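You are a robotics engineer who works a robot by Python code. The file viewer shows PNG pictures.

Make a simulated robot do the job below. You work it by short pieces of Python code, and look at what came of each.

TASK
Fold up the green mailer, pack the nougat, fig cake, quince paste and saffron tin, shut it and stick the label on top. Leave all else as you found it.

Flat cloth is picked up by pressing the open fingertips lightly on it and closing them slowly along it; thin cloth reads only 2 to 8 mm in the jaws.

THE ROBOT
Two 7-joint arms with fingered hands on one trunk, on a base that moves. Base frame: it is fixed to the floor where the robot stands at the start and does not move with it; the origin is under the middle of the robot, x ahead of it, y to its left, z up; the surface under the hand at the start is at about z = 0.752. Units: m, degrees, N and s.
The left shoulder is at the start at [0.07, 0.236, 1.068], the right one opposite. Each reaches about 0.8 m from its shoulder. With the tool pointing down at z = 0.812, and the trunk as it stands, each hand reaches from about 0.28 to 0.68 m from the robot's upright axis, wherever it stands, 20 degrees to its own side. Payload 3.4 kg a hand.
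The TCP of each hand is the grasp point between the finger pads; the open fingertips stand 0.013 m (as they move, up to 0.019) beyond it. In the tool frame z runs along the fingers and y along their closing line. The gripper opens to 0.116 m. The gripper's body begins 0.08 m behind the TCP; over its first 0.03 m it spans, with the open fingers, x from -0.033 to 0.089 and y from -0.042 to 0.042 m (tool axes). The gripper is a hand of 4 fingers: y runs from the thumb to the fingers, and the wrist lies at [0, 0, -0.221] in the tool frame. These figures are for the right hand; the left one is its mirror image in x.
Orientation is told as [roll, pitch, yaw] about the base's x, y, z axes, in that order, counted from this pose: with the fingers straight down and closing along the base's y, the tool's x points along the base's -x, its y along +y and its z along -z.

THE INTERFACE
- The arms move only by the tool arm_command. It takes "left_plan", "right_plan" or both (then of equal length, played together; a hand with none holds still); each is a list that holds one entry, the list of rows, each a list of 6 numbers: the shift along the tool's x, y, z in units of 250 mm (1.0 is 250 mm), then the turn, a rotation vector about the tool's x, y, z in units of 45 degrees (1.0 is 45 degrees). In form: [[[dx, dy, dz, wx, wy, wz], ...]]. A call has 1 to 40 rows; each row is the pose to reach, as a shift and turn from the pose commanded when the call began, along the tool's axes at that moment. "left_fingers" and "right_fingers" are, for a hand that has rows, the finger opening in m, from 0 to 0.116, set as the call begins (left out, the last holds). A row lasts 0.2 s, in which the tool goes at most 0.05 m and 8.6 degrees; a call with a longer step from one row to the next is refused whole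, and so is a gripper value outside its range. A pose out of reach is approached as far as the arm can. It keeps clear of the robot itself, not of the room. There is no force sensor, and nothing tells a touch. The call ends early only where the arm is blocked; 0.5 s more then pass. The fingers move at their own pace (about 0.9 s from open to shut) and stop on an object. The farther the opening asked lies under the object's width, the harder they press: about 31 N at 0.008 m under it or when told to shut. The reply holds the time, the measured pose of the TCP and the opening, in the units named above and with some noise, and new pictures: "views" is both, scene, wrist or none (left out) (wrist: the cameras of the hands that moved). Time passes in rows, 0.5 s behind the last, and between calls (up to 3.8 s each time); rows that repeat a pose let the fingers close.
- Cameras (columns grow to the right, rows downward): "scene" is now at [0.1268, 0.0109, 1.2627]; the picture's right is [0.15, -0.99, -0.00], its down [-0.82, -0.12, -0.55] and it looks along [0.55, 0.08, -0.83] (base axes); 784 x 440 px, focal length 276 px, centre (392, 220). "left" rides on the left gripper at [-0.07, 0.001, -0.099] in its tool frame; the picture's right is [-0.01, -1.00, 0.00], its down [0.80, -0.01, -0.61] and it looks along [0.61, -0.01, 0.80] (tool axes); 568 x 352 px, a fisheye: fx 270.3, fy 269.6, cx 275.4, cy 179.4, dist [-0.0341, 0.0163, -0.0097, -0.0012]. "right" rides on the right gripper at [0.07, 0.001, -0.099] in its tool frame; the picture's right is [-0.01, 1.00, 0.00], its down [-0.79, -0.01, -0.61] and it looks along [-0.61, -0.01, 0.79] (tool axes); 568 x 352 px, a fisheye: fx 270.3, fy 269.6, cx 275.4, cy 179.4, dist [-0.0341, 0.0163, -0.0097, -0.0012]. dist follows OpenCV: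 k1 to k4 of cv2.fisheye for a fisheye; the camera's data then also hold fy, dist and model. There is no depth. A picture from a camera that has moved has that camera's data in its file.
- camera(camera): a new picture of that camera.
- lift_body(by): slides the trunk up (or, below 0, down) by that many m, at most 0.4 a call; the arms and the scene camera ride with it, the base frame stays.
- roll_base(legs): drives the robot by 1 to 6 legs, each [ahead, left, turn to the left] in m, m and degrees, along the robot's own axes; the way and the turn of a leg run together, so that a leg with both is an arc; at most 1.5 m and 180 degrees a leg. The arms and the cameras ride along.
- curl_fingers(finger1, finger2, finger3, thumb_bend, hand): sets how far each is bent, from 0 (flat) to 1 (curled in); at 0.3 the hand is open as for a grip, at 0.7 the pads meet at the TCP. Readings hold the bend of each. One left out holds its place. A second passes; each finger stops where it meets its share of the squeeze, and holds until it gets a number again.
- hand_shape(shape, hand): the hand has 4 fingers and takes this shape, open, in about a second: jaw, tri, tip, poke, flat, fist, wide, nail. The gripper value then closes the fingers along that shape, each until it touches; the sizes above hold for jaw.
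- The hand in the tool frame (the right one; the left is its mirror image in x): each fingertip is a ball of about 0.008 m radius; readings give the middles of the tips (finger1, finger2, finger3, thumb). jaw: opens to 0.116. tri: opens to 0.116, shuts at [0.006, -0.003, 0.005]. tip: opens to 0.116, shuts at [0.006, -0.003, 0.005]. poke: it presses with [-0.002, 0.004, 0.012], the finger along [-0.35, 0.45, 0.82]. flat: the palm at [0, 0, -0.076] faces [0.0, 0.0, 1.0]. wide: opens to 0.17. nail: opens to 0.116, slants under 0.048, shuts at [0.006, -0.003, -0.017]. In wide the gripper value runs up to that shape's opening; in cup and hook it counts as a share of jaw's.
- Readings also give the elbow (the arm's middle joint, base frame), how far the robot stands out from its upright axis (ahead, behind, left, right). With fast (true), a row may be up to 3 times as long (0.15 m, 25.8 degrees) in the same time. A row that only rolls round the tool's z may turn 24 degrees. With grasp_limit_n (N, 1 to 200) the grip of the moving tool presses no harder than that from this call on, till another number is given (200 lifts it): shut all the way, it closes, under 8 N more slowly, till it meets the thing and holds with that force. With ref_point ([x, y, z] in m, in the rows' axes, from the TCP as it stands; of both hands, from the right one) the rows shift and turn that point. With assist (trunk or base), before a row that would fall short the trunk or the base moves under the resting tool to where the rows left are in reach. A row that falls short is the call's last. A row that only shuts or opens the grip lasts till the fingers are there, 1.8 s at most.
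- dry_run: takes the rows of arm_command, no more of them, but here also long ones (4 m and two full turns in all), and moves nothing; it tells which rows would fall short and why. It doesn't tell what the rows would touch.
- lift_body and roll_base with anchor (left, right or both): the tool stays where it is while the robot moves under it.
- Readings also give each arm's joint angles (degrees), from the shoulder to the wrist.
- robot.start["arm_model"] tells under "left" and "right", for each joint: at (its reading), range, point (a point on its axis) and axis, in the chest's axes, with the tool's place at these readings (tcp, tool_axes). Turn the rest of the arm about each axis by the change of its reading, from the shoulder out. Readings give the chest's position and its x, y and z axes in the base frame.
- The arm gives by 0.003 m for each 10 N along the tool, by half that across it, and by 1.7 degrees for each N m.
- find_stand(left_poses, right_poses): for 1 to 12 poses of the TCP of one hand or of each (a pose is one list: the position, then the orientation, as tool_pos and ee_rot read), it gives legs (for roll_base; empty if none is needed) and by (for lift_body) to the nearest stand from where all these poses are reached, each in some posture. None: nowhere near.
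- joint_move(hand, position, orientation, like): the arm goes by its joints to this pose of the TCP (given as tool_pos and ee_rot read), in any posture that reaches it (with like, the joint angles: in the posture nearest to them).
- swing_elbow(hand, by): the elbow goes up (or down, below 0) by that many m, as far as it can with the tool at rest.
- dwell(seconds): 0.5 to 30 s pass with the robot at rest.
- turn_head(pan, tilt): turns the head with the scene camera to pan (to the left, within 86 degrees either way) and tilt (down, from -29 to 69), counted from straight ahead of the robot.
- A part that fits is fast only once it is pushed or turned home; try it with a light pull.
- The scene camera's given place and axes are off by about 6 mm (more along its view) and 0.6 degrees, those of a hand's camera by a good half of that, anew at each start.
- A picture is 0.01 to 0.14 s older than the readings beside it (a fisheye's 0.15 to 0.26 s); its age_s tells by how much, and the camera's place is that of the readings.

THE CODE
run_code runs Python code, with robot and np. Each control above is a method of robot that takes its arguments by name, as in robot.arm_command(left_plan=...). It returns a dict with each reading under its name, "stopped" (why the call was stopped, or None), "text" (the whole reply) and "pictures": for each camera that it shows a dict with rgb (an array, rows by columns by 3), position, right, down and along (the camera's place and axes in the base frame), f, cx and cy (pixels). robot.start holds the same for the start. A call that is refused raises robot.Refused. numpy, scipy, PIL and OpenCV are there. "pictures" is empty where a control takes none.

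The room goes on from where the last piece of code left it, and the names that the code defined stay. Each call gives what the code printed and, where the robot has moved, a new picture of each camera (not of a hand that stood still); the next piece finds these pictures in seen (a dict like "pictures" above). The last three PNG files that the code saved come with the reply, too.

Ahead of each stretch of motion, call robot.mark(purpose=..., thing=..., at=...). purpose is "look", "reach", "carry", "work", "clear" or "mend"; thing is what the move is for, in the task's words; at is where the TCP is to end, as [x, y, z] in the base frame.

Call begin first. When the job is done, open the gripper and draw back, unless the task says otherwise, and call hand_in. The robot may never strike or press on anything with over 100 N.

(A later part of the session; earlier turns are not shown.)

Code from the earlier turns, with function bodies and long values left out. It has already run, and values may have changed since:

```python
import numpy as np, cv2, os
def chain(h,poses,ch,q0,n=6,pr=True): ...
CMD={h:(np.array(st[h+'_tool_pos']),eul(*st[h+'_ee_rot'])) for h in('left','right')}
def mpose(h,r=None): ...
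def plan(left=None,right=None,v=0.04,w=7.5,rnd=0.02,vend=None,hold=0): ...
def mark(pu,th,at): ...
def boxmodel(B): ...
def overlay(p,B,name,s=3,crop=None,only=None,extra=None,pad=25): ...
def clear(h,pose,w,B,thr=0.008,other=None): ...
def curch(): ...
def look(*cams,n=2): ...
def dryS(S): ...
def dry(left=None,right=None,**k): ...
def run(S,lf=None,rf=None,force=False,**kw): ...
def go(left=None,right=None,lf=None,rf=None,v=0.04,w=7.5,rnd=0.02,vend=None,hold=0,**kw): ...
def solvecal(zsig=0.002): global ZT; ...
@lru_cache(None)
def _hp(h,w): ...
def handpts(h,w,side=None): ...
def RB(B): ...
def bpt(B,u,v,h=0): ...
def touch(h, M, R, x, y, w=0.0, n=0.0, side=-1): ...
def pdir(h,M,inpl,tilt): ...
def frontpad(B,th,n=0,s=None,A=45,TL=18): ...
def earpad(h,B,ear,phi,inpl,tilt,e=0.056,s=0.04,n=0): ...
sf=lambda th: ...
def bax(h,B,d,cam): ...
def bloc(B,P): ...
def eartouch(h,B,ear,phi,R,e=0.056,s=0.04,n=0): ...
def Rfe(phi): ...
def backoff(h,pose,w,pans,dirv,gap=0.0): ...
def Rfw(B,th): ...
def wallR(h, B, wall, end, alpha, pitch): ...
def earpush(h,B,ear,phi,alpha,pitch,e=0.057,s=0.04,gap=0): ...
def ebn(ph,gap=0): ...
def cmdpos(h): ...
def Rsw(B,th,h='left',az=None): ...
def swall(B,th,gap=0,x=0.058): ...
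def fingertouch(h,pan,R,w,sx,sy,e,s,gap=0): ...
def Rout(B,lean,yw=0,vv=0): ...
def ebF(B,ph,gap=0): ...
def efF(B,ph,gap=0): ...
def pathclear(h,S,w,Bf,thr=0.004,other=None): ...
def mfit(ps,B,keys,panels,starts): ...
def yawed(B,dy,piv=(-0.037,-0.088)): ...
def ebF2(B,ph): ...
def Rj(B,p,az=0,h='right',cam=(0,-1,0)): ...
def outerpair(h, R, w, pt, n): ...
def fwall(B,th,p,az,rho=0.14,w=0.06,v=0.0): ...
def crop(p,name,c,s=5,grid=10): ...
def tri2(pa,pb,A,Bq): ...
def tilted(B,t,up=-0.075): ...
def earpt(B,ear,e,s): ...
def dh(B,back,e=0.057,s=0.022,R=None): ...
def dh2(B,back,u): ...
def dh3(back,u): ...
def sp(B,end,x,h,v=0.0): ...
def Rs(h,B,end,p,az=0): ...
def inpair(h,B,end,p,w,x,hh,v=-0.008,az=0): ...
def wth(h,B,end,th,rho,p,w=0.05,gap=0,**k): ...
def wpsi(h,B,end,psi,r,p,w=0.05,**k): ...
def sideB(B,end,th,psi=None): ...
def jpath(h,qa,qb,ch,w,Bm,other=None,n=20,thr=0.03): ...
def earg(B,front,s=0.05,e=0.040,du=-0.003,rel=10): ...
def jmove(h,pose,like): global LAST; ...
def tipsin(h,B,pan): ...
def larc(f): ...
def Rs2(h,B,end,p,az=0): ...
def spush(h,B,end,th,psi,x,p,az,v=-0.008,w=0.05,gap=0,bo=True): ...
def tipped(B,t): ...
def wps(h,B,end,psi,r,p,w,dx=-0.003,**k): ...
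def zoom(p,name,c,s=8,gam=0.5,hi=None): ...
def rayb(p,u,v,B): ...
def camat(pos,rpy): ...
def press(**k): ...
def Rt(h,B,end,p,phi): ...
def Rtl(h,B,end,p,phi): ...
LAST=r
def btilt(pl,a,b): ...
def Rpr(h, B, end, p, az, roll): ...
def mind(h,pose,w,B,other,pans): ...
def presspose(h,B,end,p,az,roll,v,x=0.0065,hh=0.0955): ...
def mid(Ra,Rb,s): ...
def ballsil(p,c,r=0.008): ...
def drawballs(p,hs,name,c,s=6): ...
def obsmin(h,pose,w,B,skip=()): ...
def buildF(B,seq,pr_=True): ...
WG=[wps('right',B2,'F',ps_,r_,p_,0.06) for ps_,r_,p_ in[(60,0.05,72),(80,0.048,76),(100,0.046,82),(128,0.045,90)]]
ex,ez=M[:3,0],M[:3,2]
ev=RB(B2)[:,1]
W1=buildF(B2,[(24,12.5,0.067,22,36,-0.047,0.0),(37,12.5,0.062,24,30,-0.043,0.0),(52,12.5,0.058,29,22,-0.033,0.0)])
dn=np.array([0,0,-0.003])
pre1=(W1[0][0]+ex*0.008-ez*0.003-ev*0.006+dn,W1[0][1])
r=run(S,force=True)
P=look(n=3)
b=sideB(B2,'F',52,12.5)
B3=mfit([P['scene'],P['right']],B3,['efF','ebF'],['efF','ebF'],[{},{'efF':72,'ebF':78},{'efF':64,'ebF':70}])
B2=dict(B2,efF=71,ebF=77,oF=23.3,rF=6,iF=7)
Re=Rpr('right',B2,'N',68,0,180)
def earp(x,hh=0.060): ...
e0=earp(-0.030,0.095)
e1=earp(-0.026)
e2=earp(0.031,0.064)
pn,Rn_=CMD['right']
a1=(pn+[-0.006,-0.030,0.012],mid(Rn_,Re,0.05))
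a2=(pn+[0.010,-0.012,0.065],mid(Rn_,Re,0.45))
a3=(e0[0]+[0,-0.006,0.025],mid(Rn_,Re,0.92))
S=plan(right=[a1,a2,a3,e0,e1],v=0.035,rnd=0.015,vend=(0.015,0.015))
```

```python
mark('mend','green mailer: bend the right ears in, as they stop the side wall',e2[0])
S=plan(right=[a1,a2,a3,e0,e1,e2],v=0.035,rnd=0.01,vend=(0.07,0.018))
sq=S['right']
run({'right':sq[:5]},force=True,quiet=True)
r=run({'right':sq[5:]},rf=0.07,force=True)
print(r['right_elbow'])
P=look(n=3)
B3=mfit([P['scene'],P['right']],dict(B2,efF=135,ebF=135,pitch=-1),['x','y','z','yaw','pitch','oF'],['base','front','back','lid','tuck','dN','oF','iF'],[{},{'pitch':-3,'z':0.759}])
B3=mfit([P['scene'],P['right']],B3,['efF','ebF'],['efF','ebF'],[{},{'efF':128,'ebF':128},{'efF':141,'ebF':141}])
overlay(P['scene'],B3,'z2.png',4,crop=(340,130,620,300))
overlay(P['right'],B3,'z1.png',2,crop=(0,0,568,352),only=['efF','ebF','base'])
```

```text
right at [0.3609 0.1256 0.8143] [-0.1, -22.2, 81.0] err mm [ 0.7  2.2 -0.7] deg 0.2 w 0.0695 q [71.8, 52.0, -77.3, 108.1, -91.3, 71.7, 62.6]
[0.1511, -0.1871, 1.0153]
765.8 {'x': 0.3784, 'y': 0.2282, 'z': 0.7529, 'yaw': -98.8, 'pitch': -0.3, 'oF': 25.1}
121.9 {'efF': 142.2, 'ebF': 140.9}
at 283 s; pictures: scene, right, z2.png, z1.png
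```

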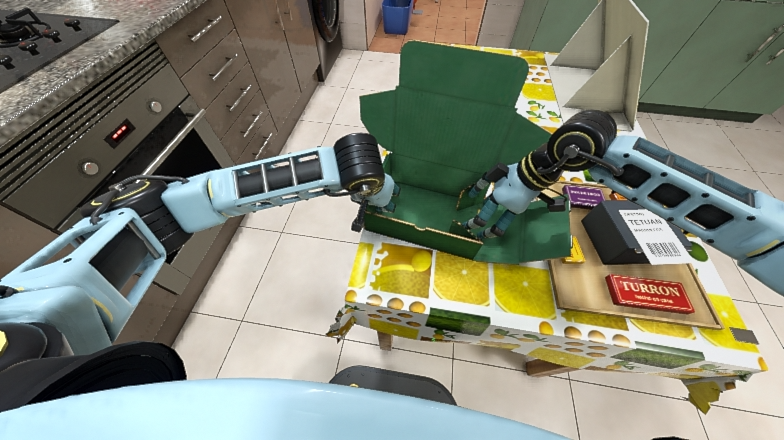

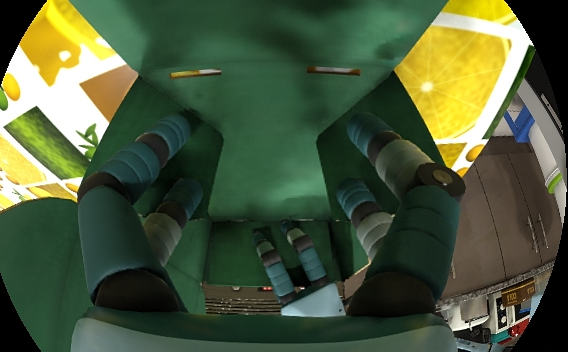

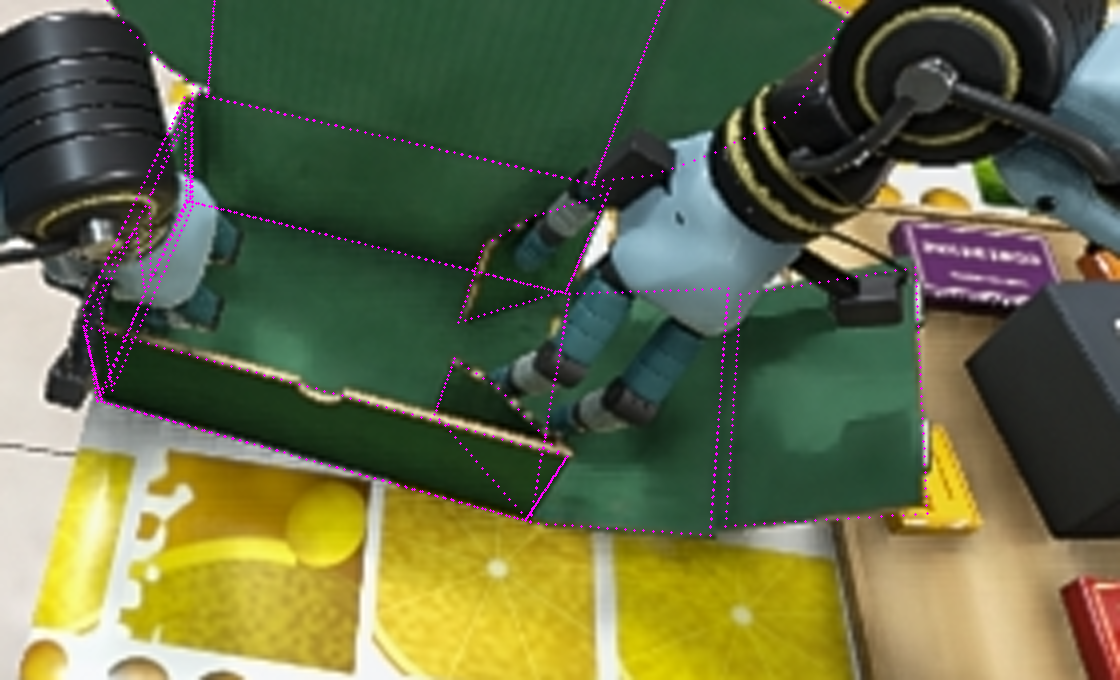

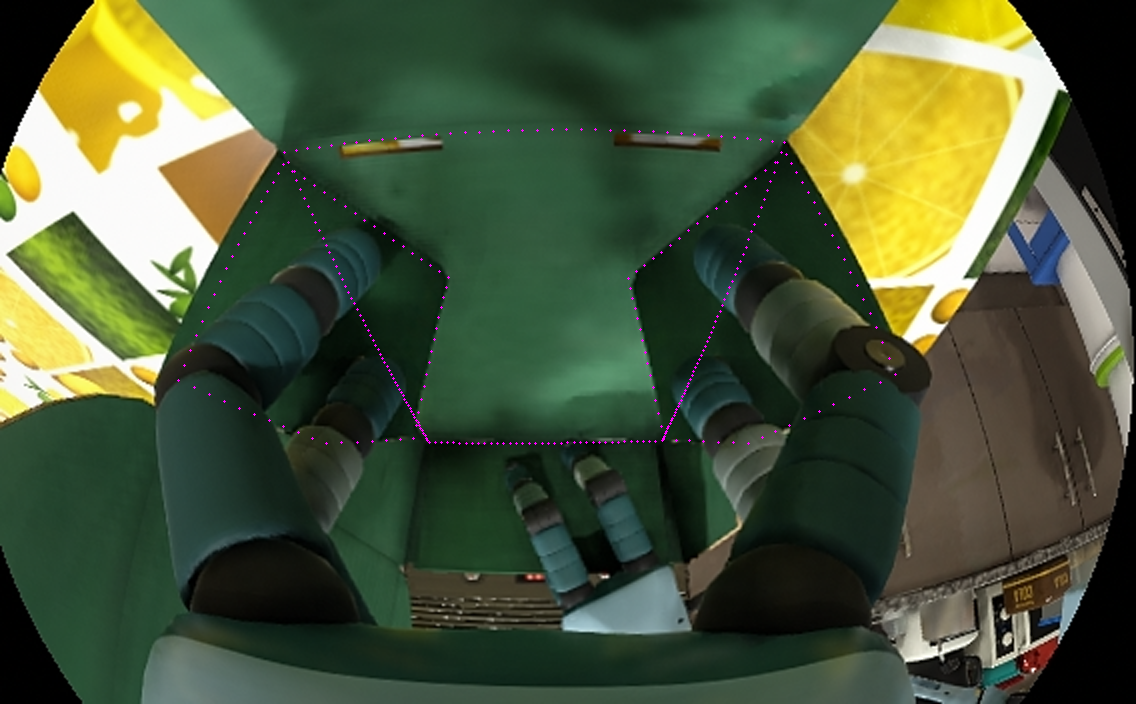

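```python
P=look('right',n=6)
zoom(P['right'],'z1.png',(205,205,340,240),9,0.45)
zoom(P['right'],'z2.png',(160,55,380,90),6,0.45)
```

```text
at 283 s; pictures: z1.png, z2.png
```

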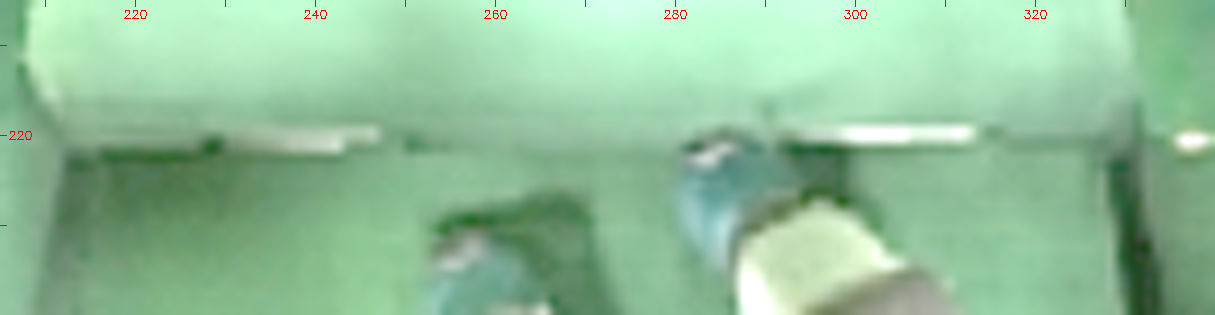

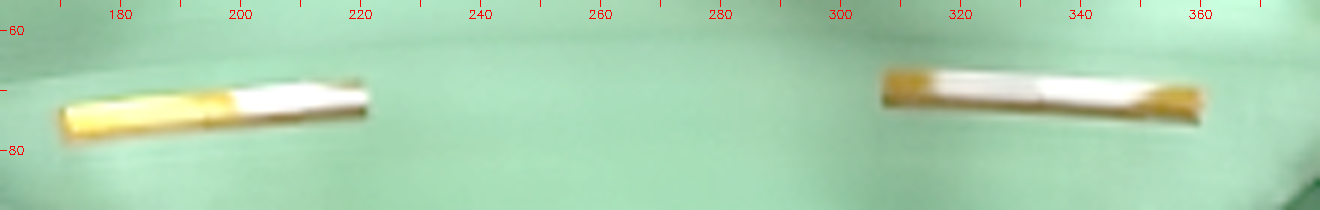

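```python
B2=dict(B2,x=0.378,y=0.2283,yaw=-98.9,oF=25,efF=90,ebF=90)
bF=sideB(B2,'F',25,13);M=boxmodel(bF)['iF'][0];ex,ez=M[:3,0],M[:3,2]
W1=buildF(B2,[(25,13,0.067,22,36,-0.047,0.0),(37,14,0.062,24,30,-0.043,0.0),(52,18,0.058,30,22,-0.033,0.0)])
pre0=(W1[0][0]+ex*0.028-ev*0.028+[0,0,0.0],W1[0][1])
b1=earp(0.005,0.085);b2=(bpt(B2,0.185,-0.025,0.125),mid(Re,W1[0][1],0.35));b3=(pre0[0]+[0.0,0.012,0.045],mid(Re,W1[0][1],0.85))
S=plan(right=[b1,b2,b3,pre0],v=0.045,w=8,rnd=0.015)
for i,q in enumerate(S['right']):
    c=clear('right',q,0.07 if i<3 else 0.0,bF,0.014)
    if c:print(i,c)
mark('reach','green mailer: free end of the right side wall',pre0[0])
sq=S['right']
print(dryS(S))
run({'right':sq[:3]},force=True,quiet=True)
r=run({'right':sq[3:]},rf=0.0,force=True)
print(r['right_elbow'])
P=look(n=3)
B3=mfit([P['scene'],P['right']],B2,['x','y','yaw','oF','iF'],['base','front','back','lid','tuck','dN','dF','oF','iF'],[{},{'oF':28}])
B3=mfit([P['scene'],P['right']],B3,['efF','ebF'],['efF','ebF'],[{},{'efF':84,'ebF':84},{'efF':96,'ebF':96}])
overlay(P['scene'],B3,'z2.png',4,crop=(340,130,620,300))
overlay(P['right'],B3,'z1.png',2,crop=(0,0,568,352),only=['iF','oF'])
```

```text
25 13 [ 0.299 -0.043  0.815] mid [ 0.087 -0.055 -0.009] tipsx [0.067 0.063 0.085 0.08 ] ['tray:prox 15', 'iF:mid -0']
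37 14 [ 0.308 -0.02   0.844] mid [ 0.084 -0.049 -0.011] tipsx [0.063 0.056 0.075 0.068] ['iF:mid -0']
52 18 [0.326 0.017 0.874] mid [ 0.082 -0.037 -0.011] tipsx [0.059 0.05  0.064 0.055] ['iF:mid -0']
0 ['efF:mid 3', 'ebF:mid 3']
1 ['efF:tip 3', 'ebF:tip 2']
9 ['iF:mid 14']
10 ['iF:mid 12']
11 ['iF:mid 12']
12 ['iF:tip 14']
16 ['iF:tip 12']
17 ['iF:tip 14']
(True, '18 rows: every row is in reach')
right at [ 0.2666 -0.0597  0.8313] [68.1, 0.0, -45.0] err mm [-1.4  1.  -1.3] deg 0.1 w 0.0 q [68.4, 114.7, -107.4, 127.9, 3.0, 27.0, 56.4]
[-0.1218, -0.2539, 1.0901]
847.7 {'x': 0.3771, 'y': 0.2274, 'yaw': -98.4, 'oF': 26.8, 'iF': 7.6}
97.7 {'efF': 82.8, 'ebF': 77.7}
at 288 s; pictures: scene, right, z2.png, z1.png
```

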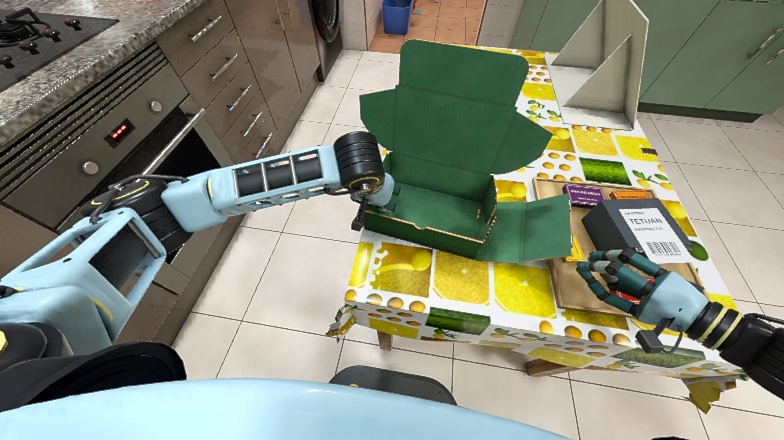

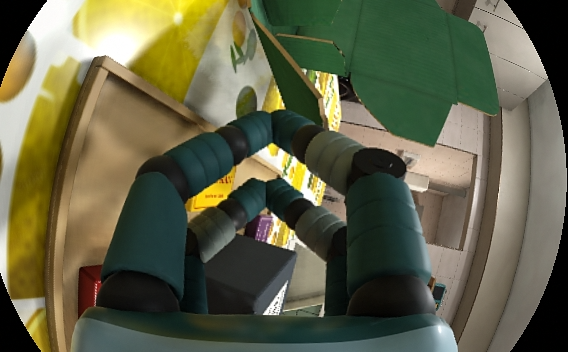

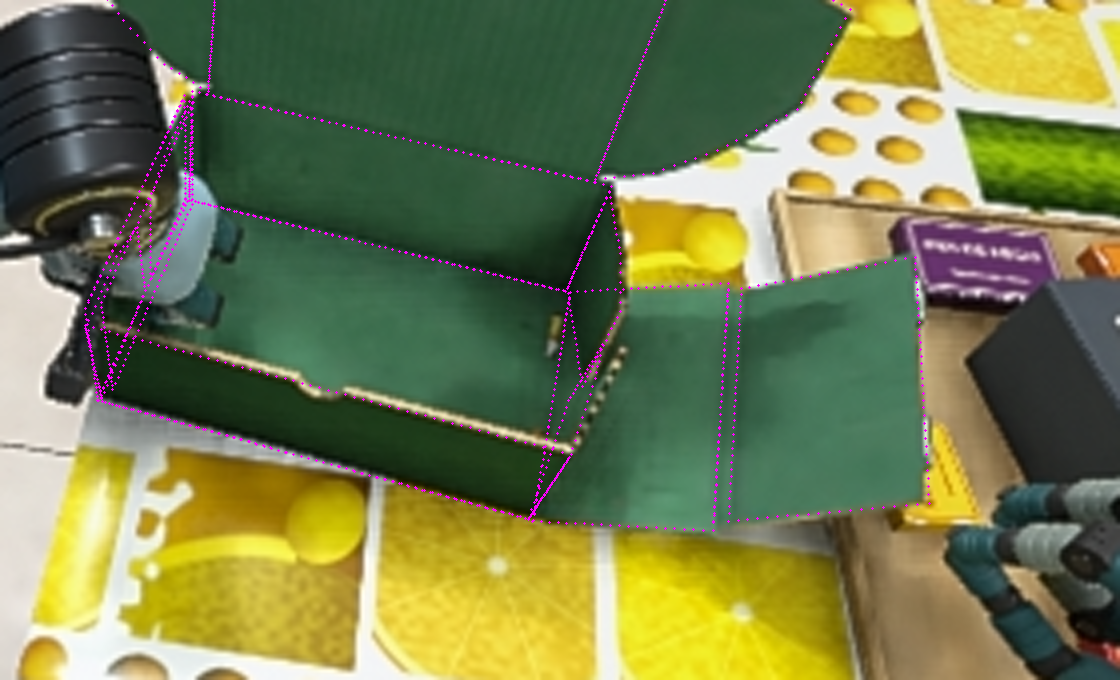

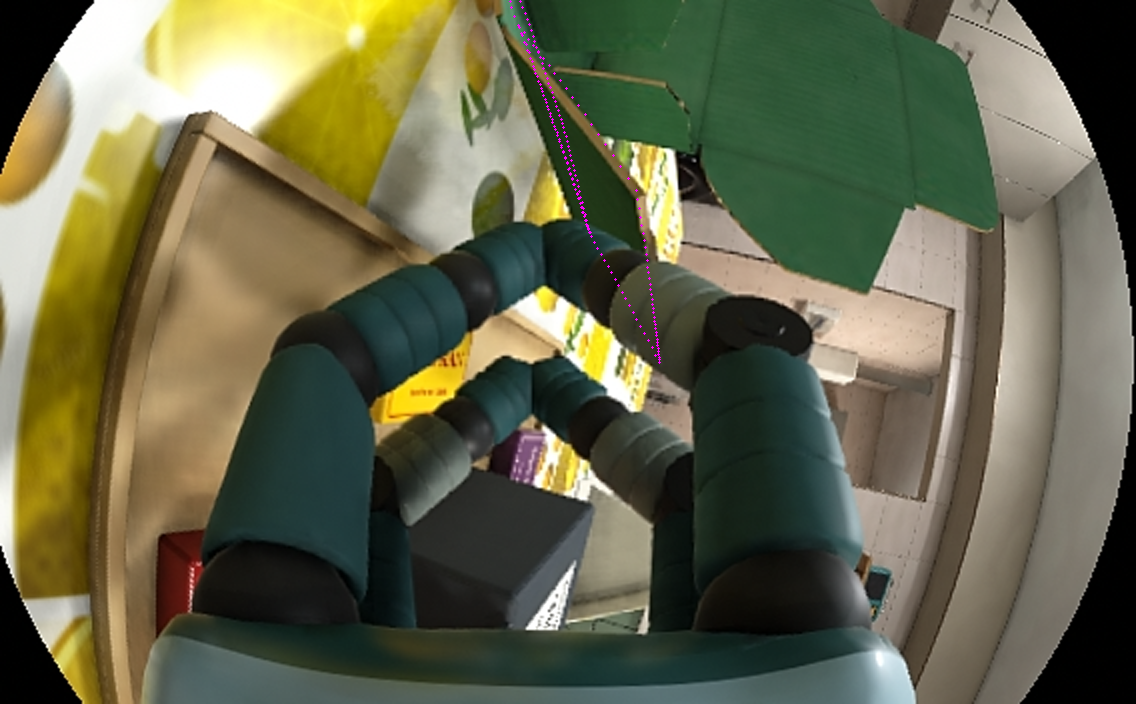

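```python
B2=dict(B2,x=0.3775,y=0.2278,yaw=-98.6)
W1=buildF(B2,[(26.5,13.5,0.064,22,36,-0.047,0.0),(38,15,0.060,24,30,-0.043,0.0),(52,20,0.056,30,22,-0.033,0.0)])
pre1=(W1[0][0]+ex*0.008-ez*0.004-ev*0.006,W1[0][1])
S=plan(right=[pre1,W1[0],W1[1],W1[2]],v=0.02,rnd=0.006)
print([clear('right',q,0,None,0.012) for q in S['right']])
mark('work','green mailer: raise the right side wall and roll it over the ears',WG[-1][0])
r=run(S,force=True)
P=look(n=3)
B3=mfit([P['scene'],P['right']],dict(B2,rF=12,iF=12,oF=50,pitch=-1),['x','y','z','yaw','pitch','oF','rF','iF'],['base','front','back','lid','tuck','dN','dF','oF','iF'],[{},{'oF':30,'rF':30,'iF':30,'pitch':-3,'z':0.759},{'oF':44,'rF':17,'iF':17}])
overlay(P['scene'],B3,'z2.png',4,crop=(340,130,620,300))
```

```text
26.5 13.5 [ 0.301 -0.04   0.817] mid [ 0.084 -0.054 -0.01 ] tipsx [0.064 0.059 0.081 0.076] ['iF:mid -0']
38 15 [ 0.31  -0.017  0.845] mid [ 0.083 -0.049 -0.011] tipsx [0.061 0.053 0.072 0.065] ['iF:mid -0']
52 20 [0.327 0.019 0.873] tip [ 0.056 -0.033 -0.01 ] tipsx [0.057 0.048 0.061 0.052] ['iF:tip 0']
[[], [], [], [], [], [], [], []]
right at [0.3277 0.0189 0.8707] [60.0, 0.0, -30.9] err mm [ 0.4 -0.2 -2.5] deg 0.3 w 0.0 q [51.3, 97.5, -70.6, 125.8, -37.4, 28.5, 107.9]
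903.9 {'x': 0.3771, 'y': 0.2275, 'z': 0.754, 'yaw': -98.3, 'pitch': 0.0, 'oF': 50.1, 'rF': 13.8, 'iF': 12.5}
at 291 s; pictures: scene, right, z2.png
```

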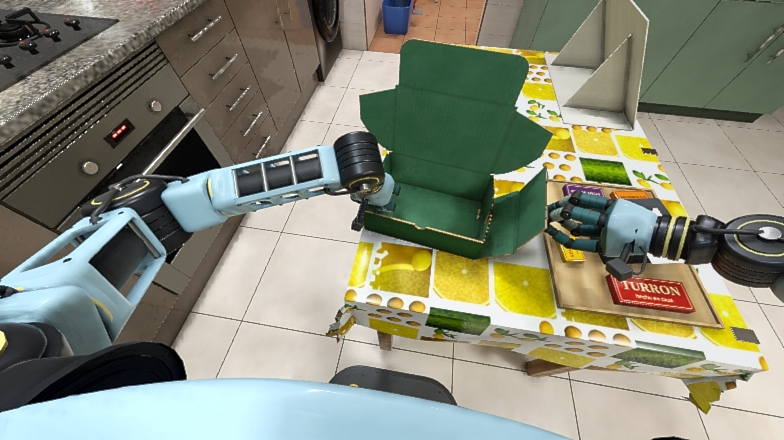

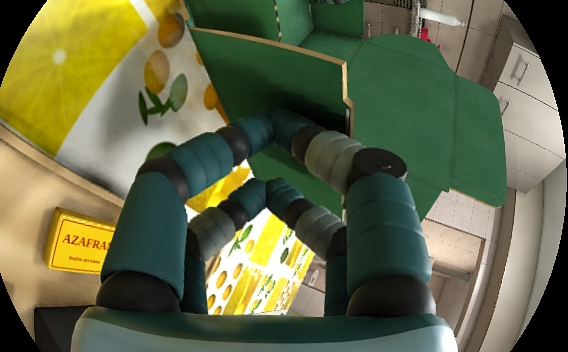

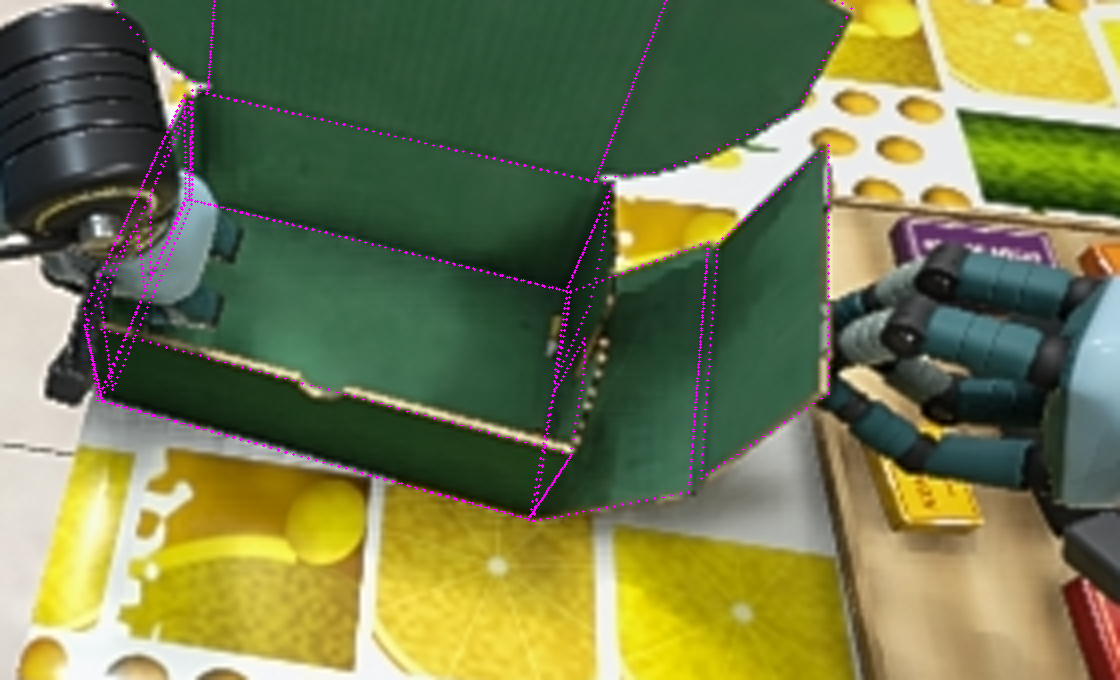

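```python
B2=dict(B2,x=0.3772,y=0.2276,yaw=-98.4)
W2=buildF(B2,[(66,30,0.044,46,13,-0.022,0.0)])
W3=buildF(B2,[(78,36,0.052,58,7,-0.014,0.05),(87,46,0.052,68,3,-0.010,0.05)])
W4=[wps('right',B2,'F',62,0.05,73,0.05)]
Sa=plan(right=W2+W3+W4,v=0.02,rnd=0.008)['right']
k=int(np.argmin([np.linalg.norm(q[0]-W2[0][0]) for q in Sa]))+1;print(k,len(Sa))
run({'right':Sa[:k]},force=True,quiet=True)
r=run({'right':Sa[k:]},rf=0.05,force=True)
print(r['right_elbow'])
P=look(n=3)
B3=mfit([P['scene'],P['right']],dict(B2,rF=32,iF=32,oF=88,pitch=-1),['x','y','z','yaw','pitch','oF','rF','iF'],['base','front','back','lid','tuck','dN','oF','iF'],[{},{'oF':84,'rF':38,'iF':38},{'pitch':-3,'z':0.759}])
overlay(P['scene'],B3,'z2.png',4,crop=(340,100,620,280))
overlay(P['right'],B3,'z1.png',2,crop=(0,0,568,352),only=['iF','oF','dF','lid'])
```

```text
66 30 [0.345 0.06  0.882] tip [ 0.045 -0.024 -0.01 ] tipsx [0.046 0.035 0.045 0.034] ['iF:tip -0']
78 36 [0.348 0.075 0.881] tip [ 0.052 -0.021 -0.01 ] tipsx [ 0.052 -0.001  0.05  -0.003] ['iF:tip -0']
87 46 [0.352 0.105 0.881] tip [ 0.053 -0.024 -0.01 ] tipsx [ 0.052 -0.006  0.05  -0.008] ['iF:tip -0']
4 9
right at [0.3526 0.1204 0.8721] [17.3, -0.1, -8.6] err mm [-0.4  1.7  1.6] deg 0.4 w 0.0515 q [76.0, 50.2, -71.3, 110.0, -89.2, 84.4, 157.1]
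[0.158, -0.1829, 1.0326]
969.6 {'x': 0.3795, 'y': 0.2237, 'z': 0.7511, 'yaw': -98.7, 'pitch': -0.8, 'oF': 89.6, 'rF': 31.7, 'iF': 35.6}
at 294 s; pictures: scene, right, z2.png, z1.png
```

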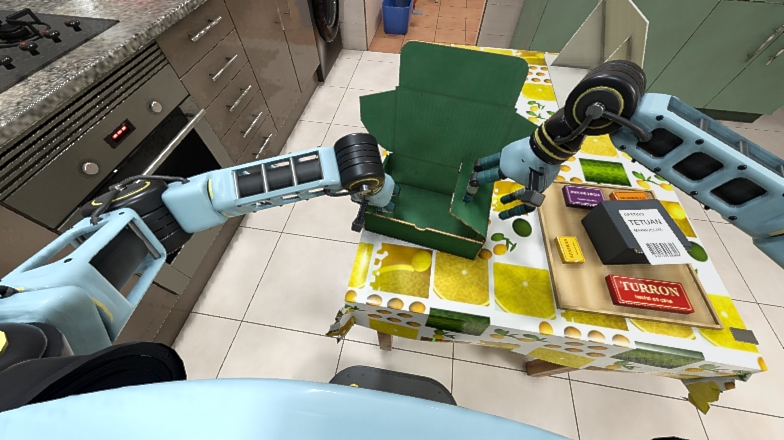

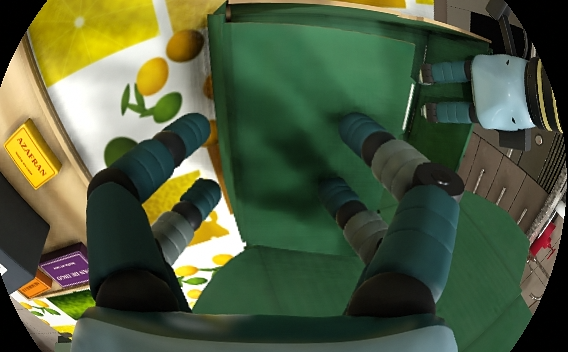

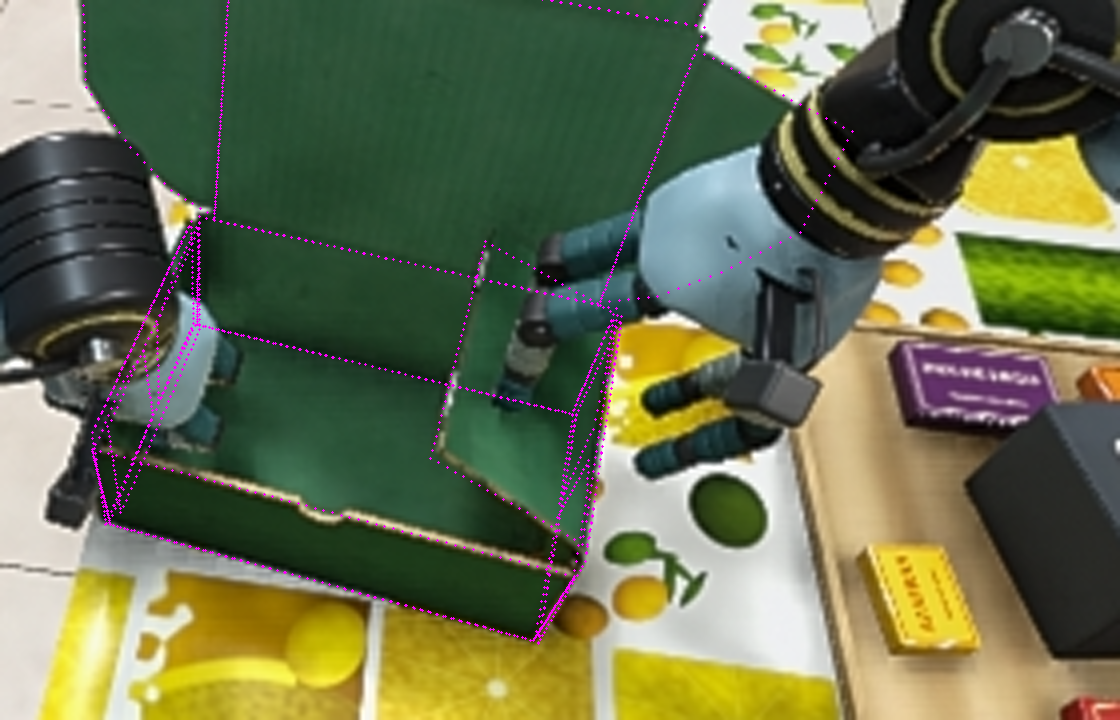

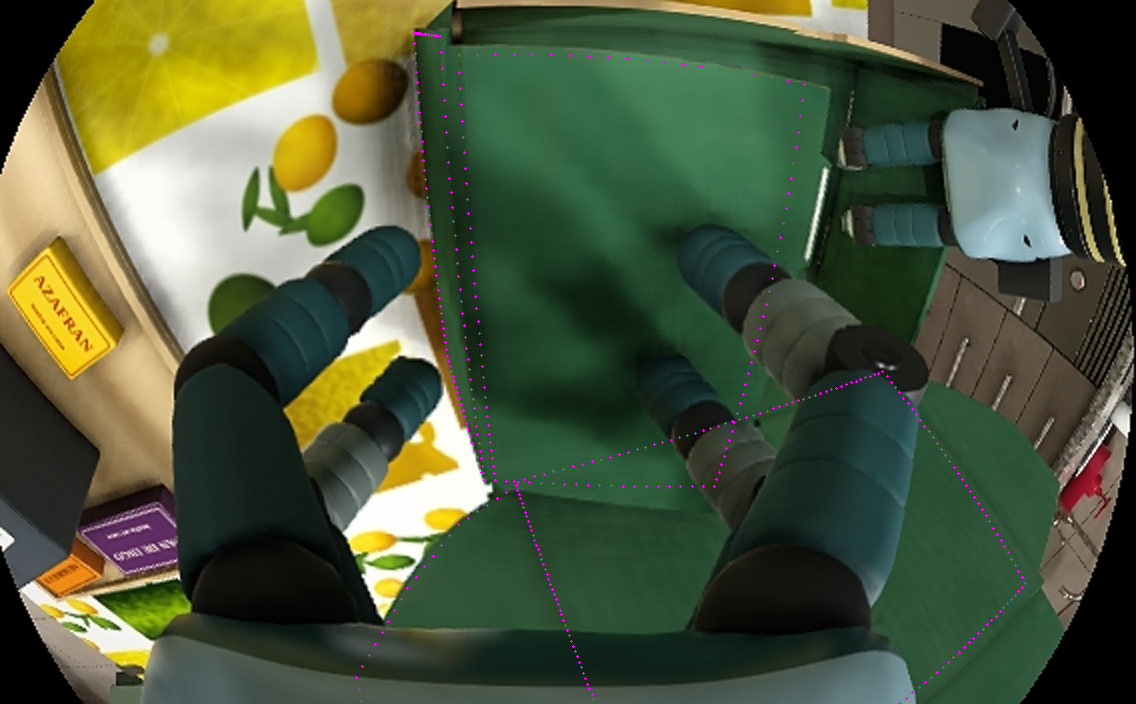

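```python
B4=dict(B2,x=0.378,y=0.2268,yaw=-98.5,oF=90,efF=90,ebF=90)
Wa=[wps('right',B4,'F',ps_,r_,p_,0.055) for ps_,r_,p_ in[(80,0.048,76),(100,0.046,82),(128,0.045,90)]]
RF0=Rtl('right',B4,'F',90,8);RF=Rtl('right',B4,'F',92,25)
print(np.round(RB(B4).T@RF,2))
wb=(sp(B4,'F',0.006,0.046,-0.004),RF0);wc=(sp(B4,'F',0.005,0.027,0.0),RF)
for q,ps_,w_ in zip(Wa+[wb,wc],[80,100,128,158,180],[.055,.055,.055,.036,.008]):
    print(np.round(bloc(B4,q[0]),3),clear('right',q,w_,sideB(B4,'F',90,ps_),0.012))
dry(right=Wa+[wb,wc])
chain('right',Wa+[wb,wc],curch(),LAST['right_joint angles'])
```

```text
[[ 0.01 -1.    0.03]
 [-0.91  0.    0.42]
 [-0.42 -0.03 -0.91]]
[ 0.107 -0.008  0.103] ['iF:tip 0']
[ 0.105 -0.008  0.09 ] ['oF:tip 11', 'rF:tip 12', 'iF:tip -1']
[ 0.109 -0.008  0.072] ['iF:tip -2']
[ 0.112 -0.004  0.046] ['oF:tip 10', 'iF:tip -4']
[0.113 0.    0.027] ['table:tip 7', 'base:tip 6', 'front:cam -2', 'efF:tip -0', 'ebF:tip -1', 'oF:tip -3', 'rF:cam -0', 'iF:tip -0']
7 rows: every row is in reach
[0.354 0.122 0.857] [ 92.  49. -92. 108. -84.  76. 157.] err 0.000 0.0 elbow [ 0.17 -0.18  1.08]
[0.355 0.124 0.844] [ 93.  44. -95. 106. -86.  79. 160.] err 0.000 0.0 elbow [ 0.18 -0.16  1.08]
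[0.354 0.12  0.826] [  95.   38. -100.  103.  -88.   83.  163.] err 0.000 0.0 elbow [ 0.2  -0.14  1.08]
[0.357 0.117 0.8  ] [  76.   41.  -83.  109. -109.   89.  166.] err 0.000 0.0 elbow [ 0.18 -0.15  1.02]
[0.361 0.115 0.78 ] [  49.   38.  -64.  119. -144.   99.  164.] err 0.000 0.0 elbow [ 0.15 -0.14  0.93]
at 294 s; pictures: scene
```

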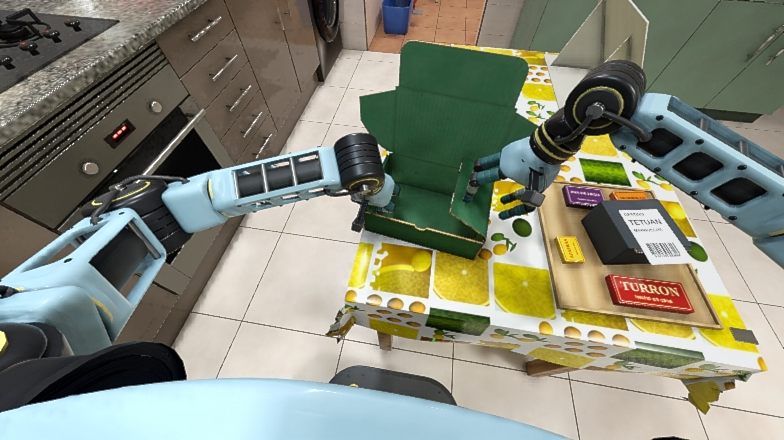

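```python
r=go(right=Wa,rf=0.055,v=0.016,rnd=0.006,force=True)
P=look(n=3)
B3=mfit([P['scene'],P['right']],dict(B4,rF=64,iF=64),['x','y','yaw','oF','rF','iF'],['base','front','back','lid','tuck','dN','oF','iF'],[{},{'oF':87}])
overlay(P['right'],B3,'z1.png',2,crop=(0,0,568,352),only=['iF','oF','rF','base'])
```

```text
right at [0.3543 0.1218 0.8274] [0.3, 0.1, -8.5] err mm [0.3 1.7 1.9] deg 0.3 w 0.0542 q [78.5, 38.6, -80.1, 103.3, -98.2, 94.3, 162.5]
796.7 {'x': 0.3776, 'y': 0.2262, 'yaw': -98.1, 'oF': 86.6, 'rF': 66.7, 'iF': 67.6}
at 295 s; pictures: scene, right, z1.png
```

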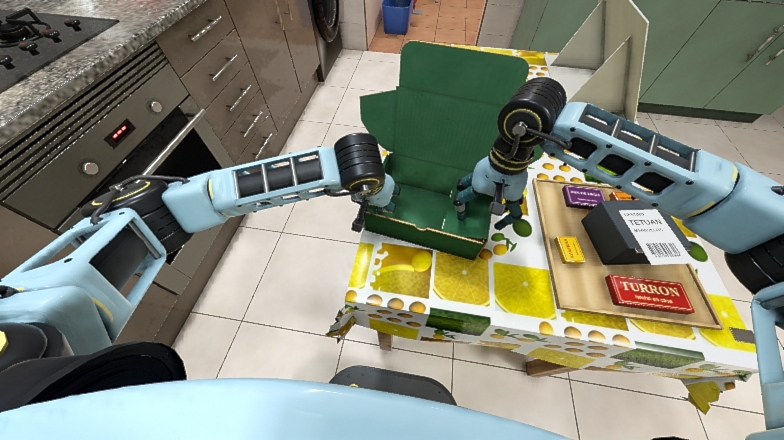

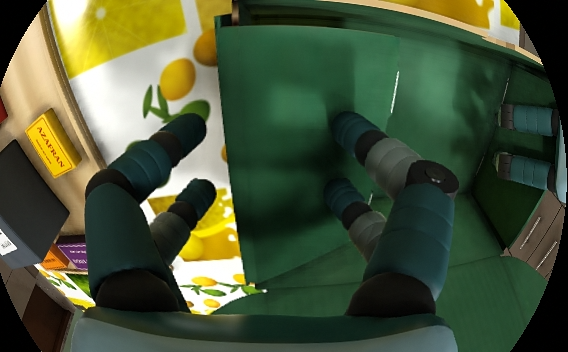

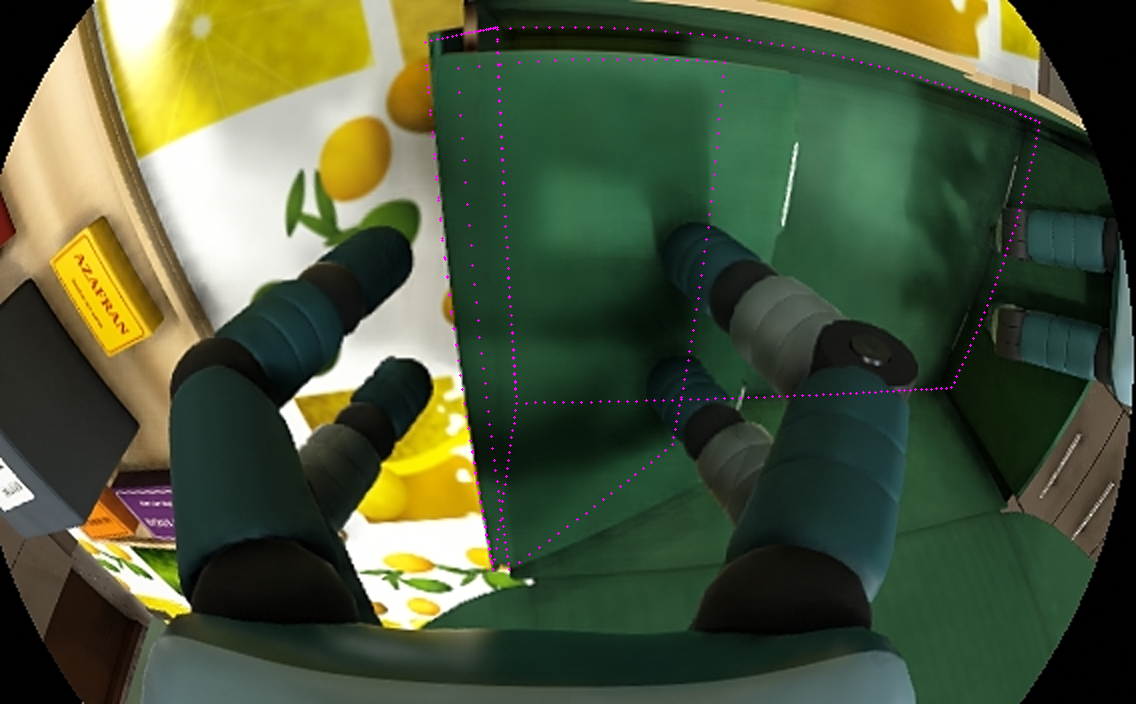

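```python
B4=dict(B4,x=0.3778,y=0.2264,yaw=-98.3)
RF0=Rtl('right',B4,'F',90,8);RF=Rtl('right',B4,'F',92,25)
wb=(sp(B4,'F',0.006,0.046,-0.004),RF0);wb2=(sp(B4,'F',0.0055,0.034,-0.002),mid(RF0,RF,0.6));wc=(sp(B4,'F',0.005,0.0265,0.0),RF)
mark('work','green mailer: press the right inner wall out against the ears',wc[0])
r=go(right=[wb],rf=0.038,v=0.016,force=True)
r=go(right=[wb2,wc],rf=0.020,v=0.012,w=5,force=True)
r=go(right=[(wc[0]-[0,0,0.001],RF)],rf=0.0,v=0.01,hold=3,grasp_limit_n=8,force=True)
print(r['right_fingertips'])
P=look(n=3)
zoom(P['right'],'z1.png',(190,262,330,352),8,0.5)
zoom(P['scene'],'z2.png',(420,150,540,270),8,0.6)
```

```text
right at [0.3578 0.1173 0.8007] [-0.1, -8.2, -8.4] err mm [0.1 1.1 1.2] deg 0.3 w 0.0368 q [76.2, 41.0, -83.3, 109.3, -108.6, 89.1, 166.2]
right at [0.3604 0.1153 0.7872] [-1.8, -25.0, -7.4] err mm [-1.1  0.7  7.2] deg 0.4 w 0.0236 q [64.3, 42.0, -79.0, 120.1, -134.8, 92.4, 172.4]
right at [0.3598 0.1154 0.7849] [-2.3, -25.5, -7.3] err mm [-1.7  0.8  5.9] deg 0.5 w 0.0209 q [64.1, 42.0, -79.4, 120.0, -135.5, 92.3, 172.6]
[[0.0195, 0.0147, 0.0014], [-0.0189, 0.0128, 0.0021], [-0.0191, -0.0133, 0.0018], [0.0178, -0.0129, 0.0018]]
at 300 s; pictures: scene, right, z1.png, z2.png
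```

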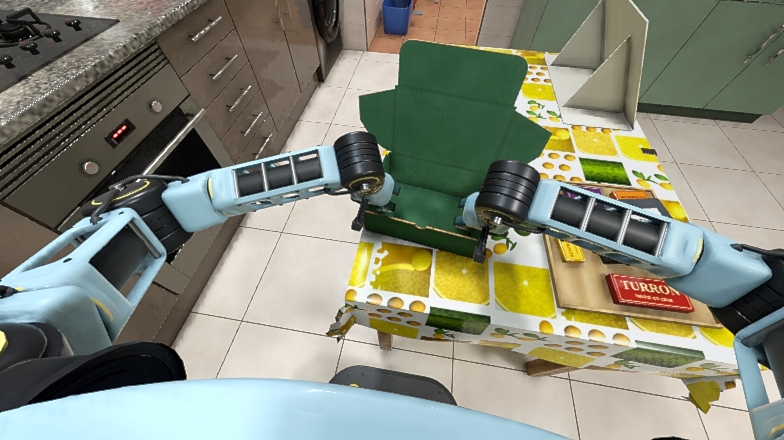

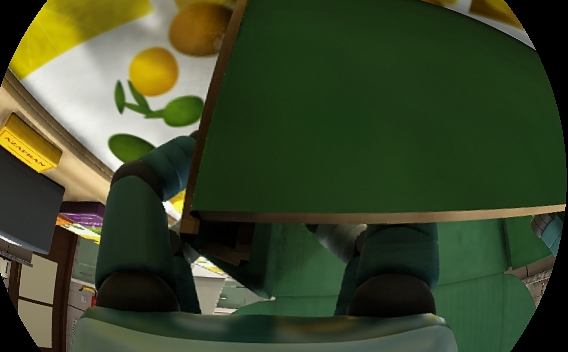

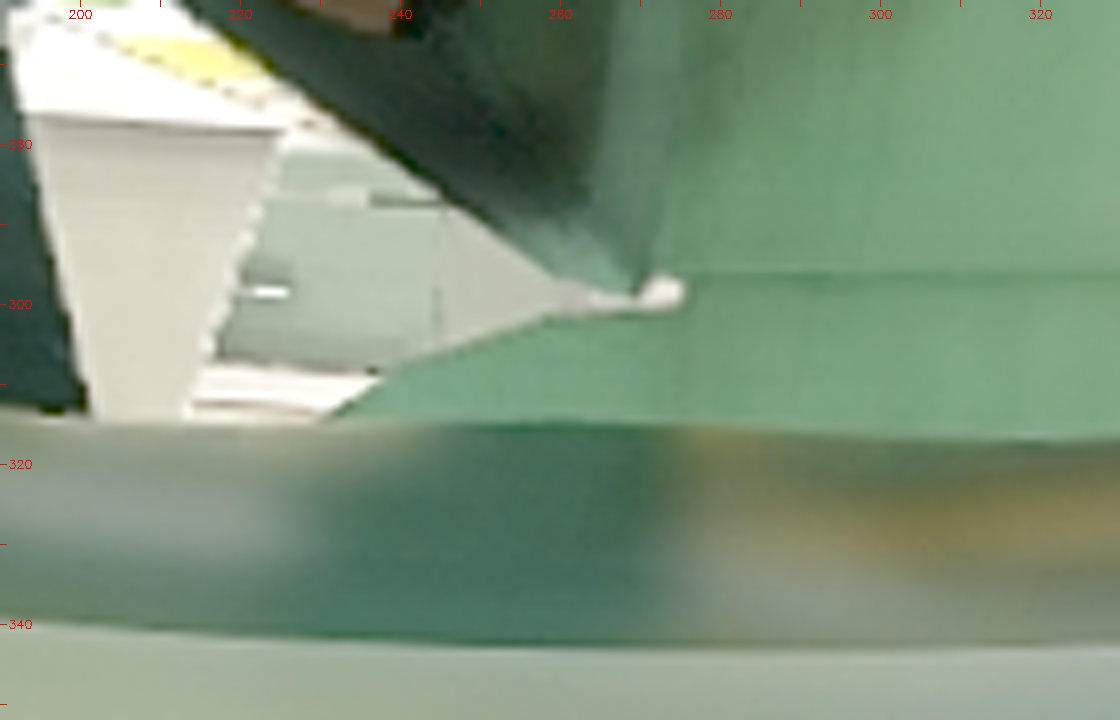

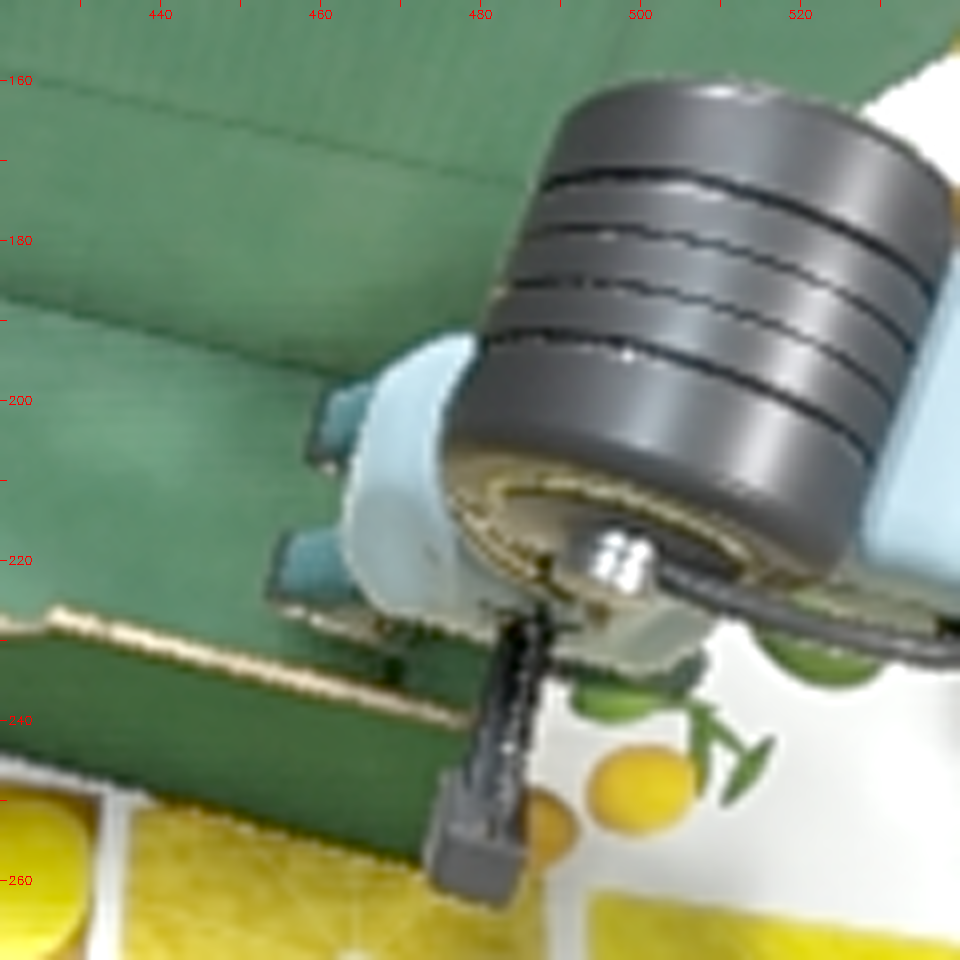

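```python
pr=P['right']
zoom(pr,'z1.png',(160,190,300,310),8,0.4,hi=0.35)
zoom(P['left'],'z2.png',(0,180,140,330),7,0.45)
camR=bloc(B4,np.array(pr['position']));print(camR,bloc(B4,mpose('right')[0]))
```

```text
[ 0.10672387 -0.10853801  0.09256668] [ 0.11243577 -0.00178793  0.0314    ]
at 300 s; pictures: z1.png, z2.png
```

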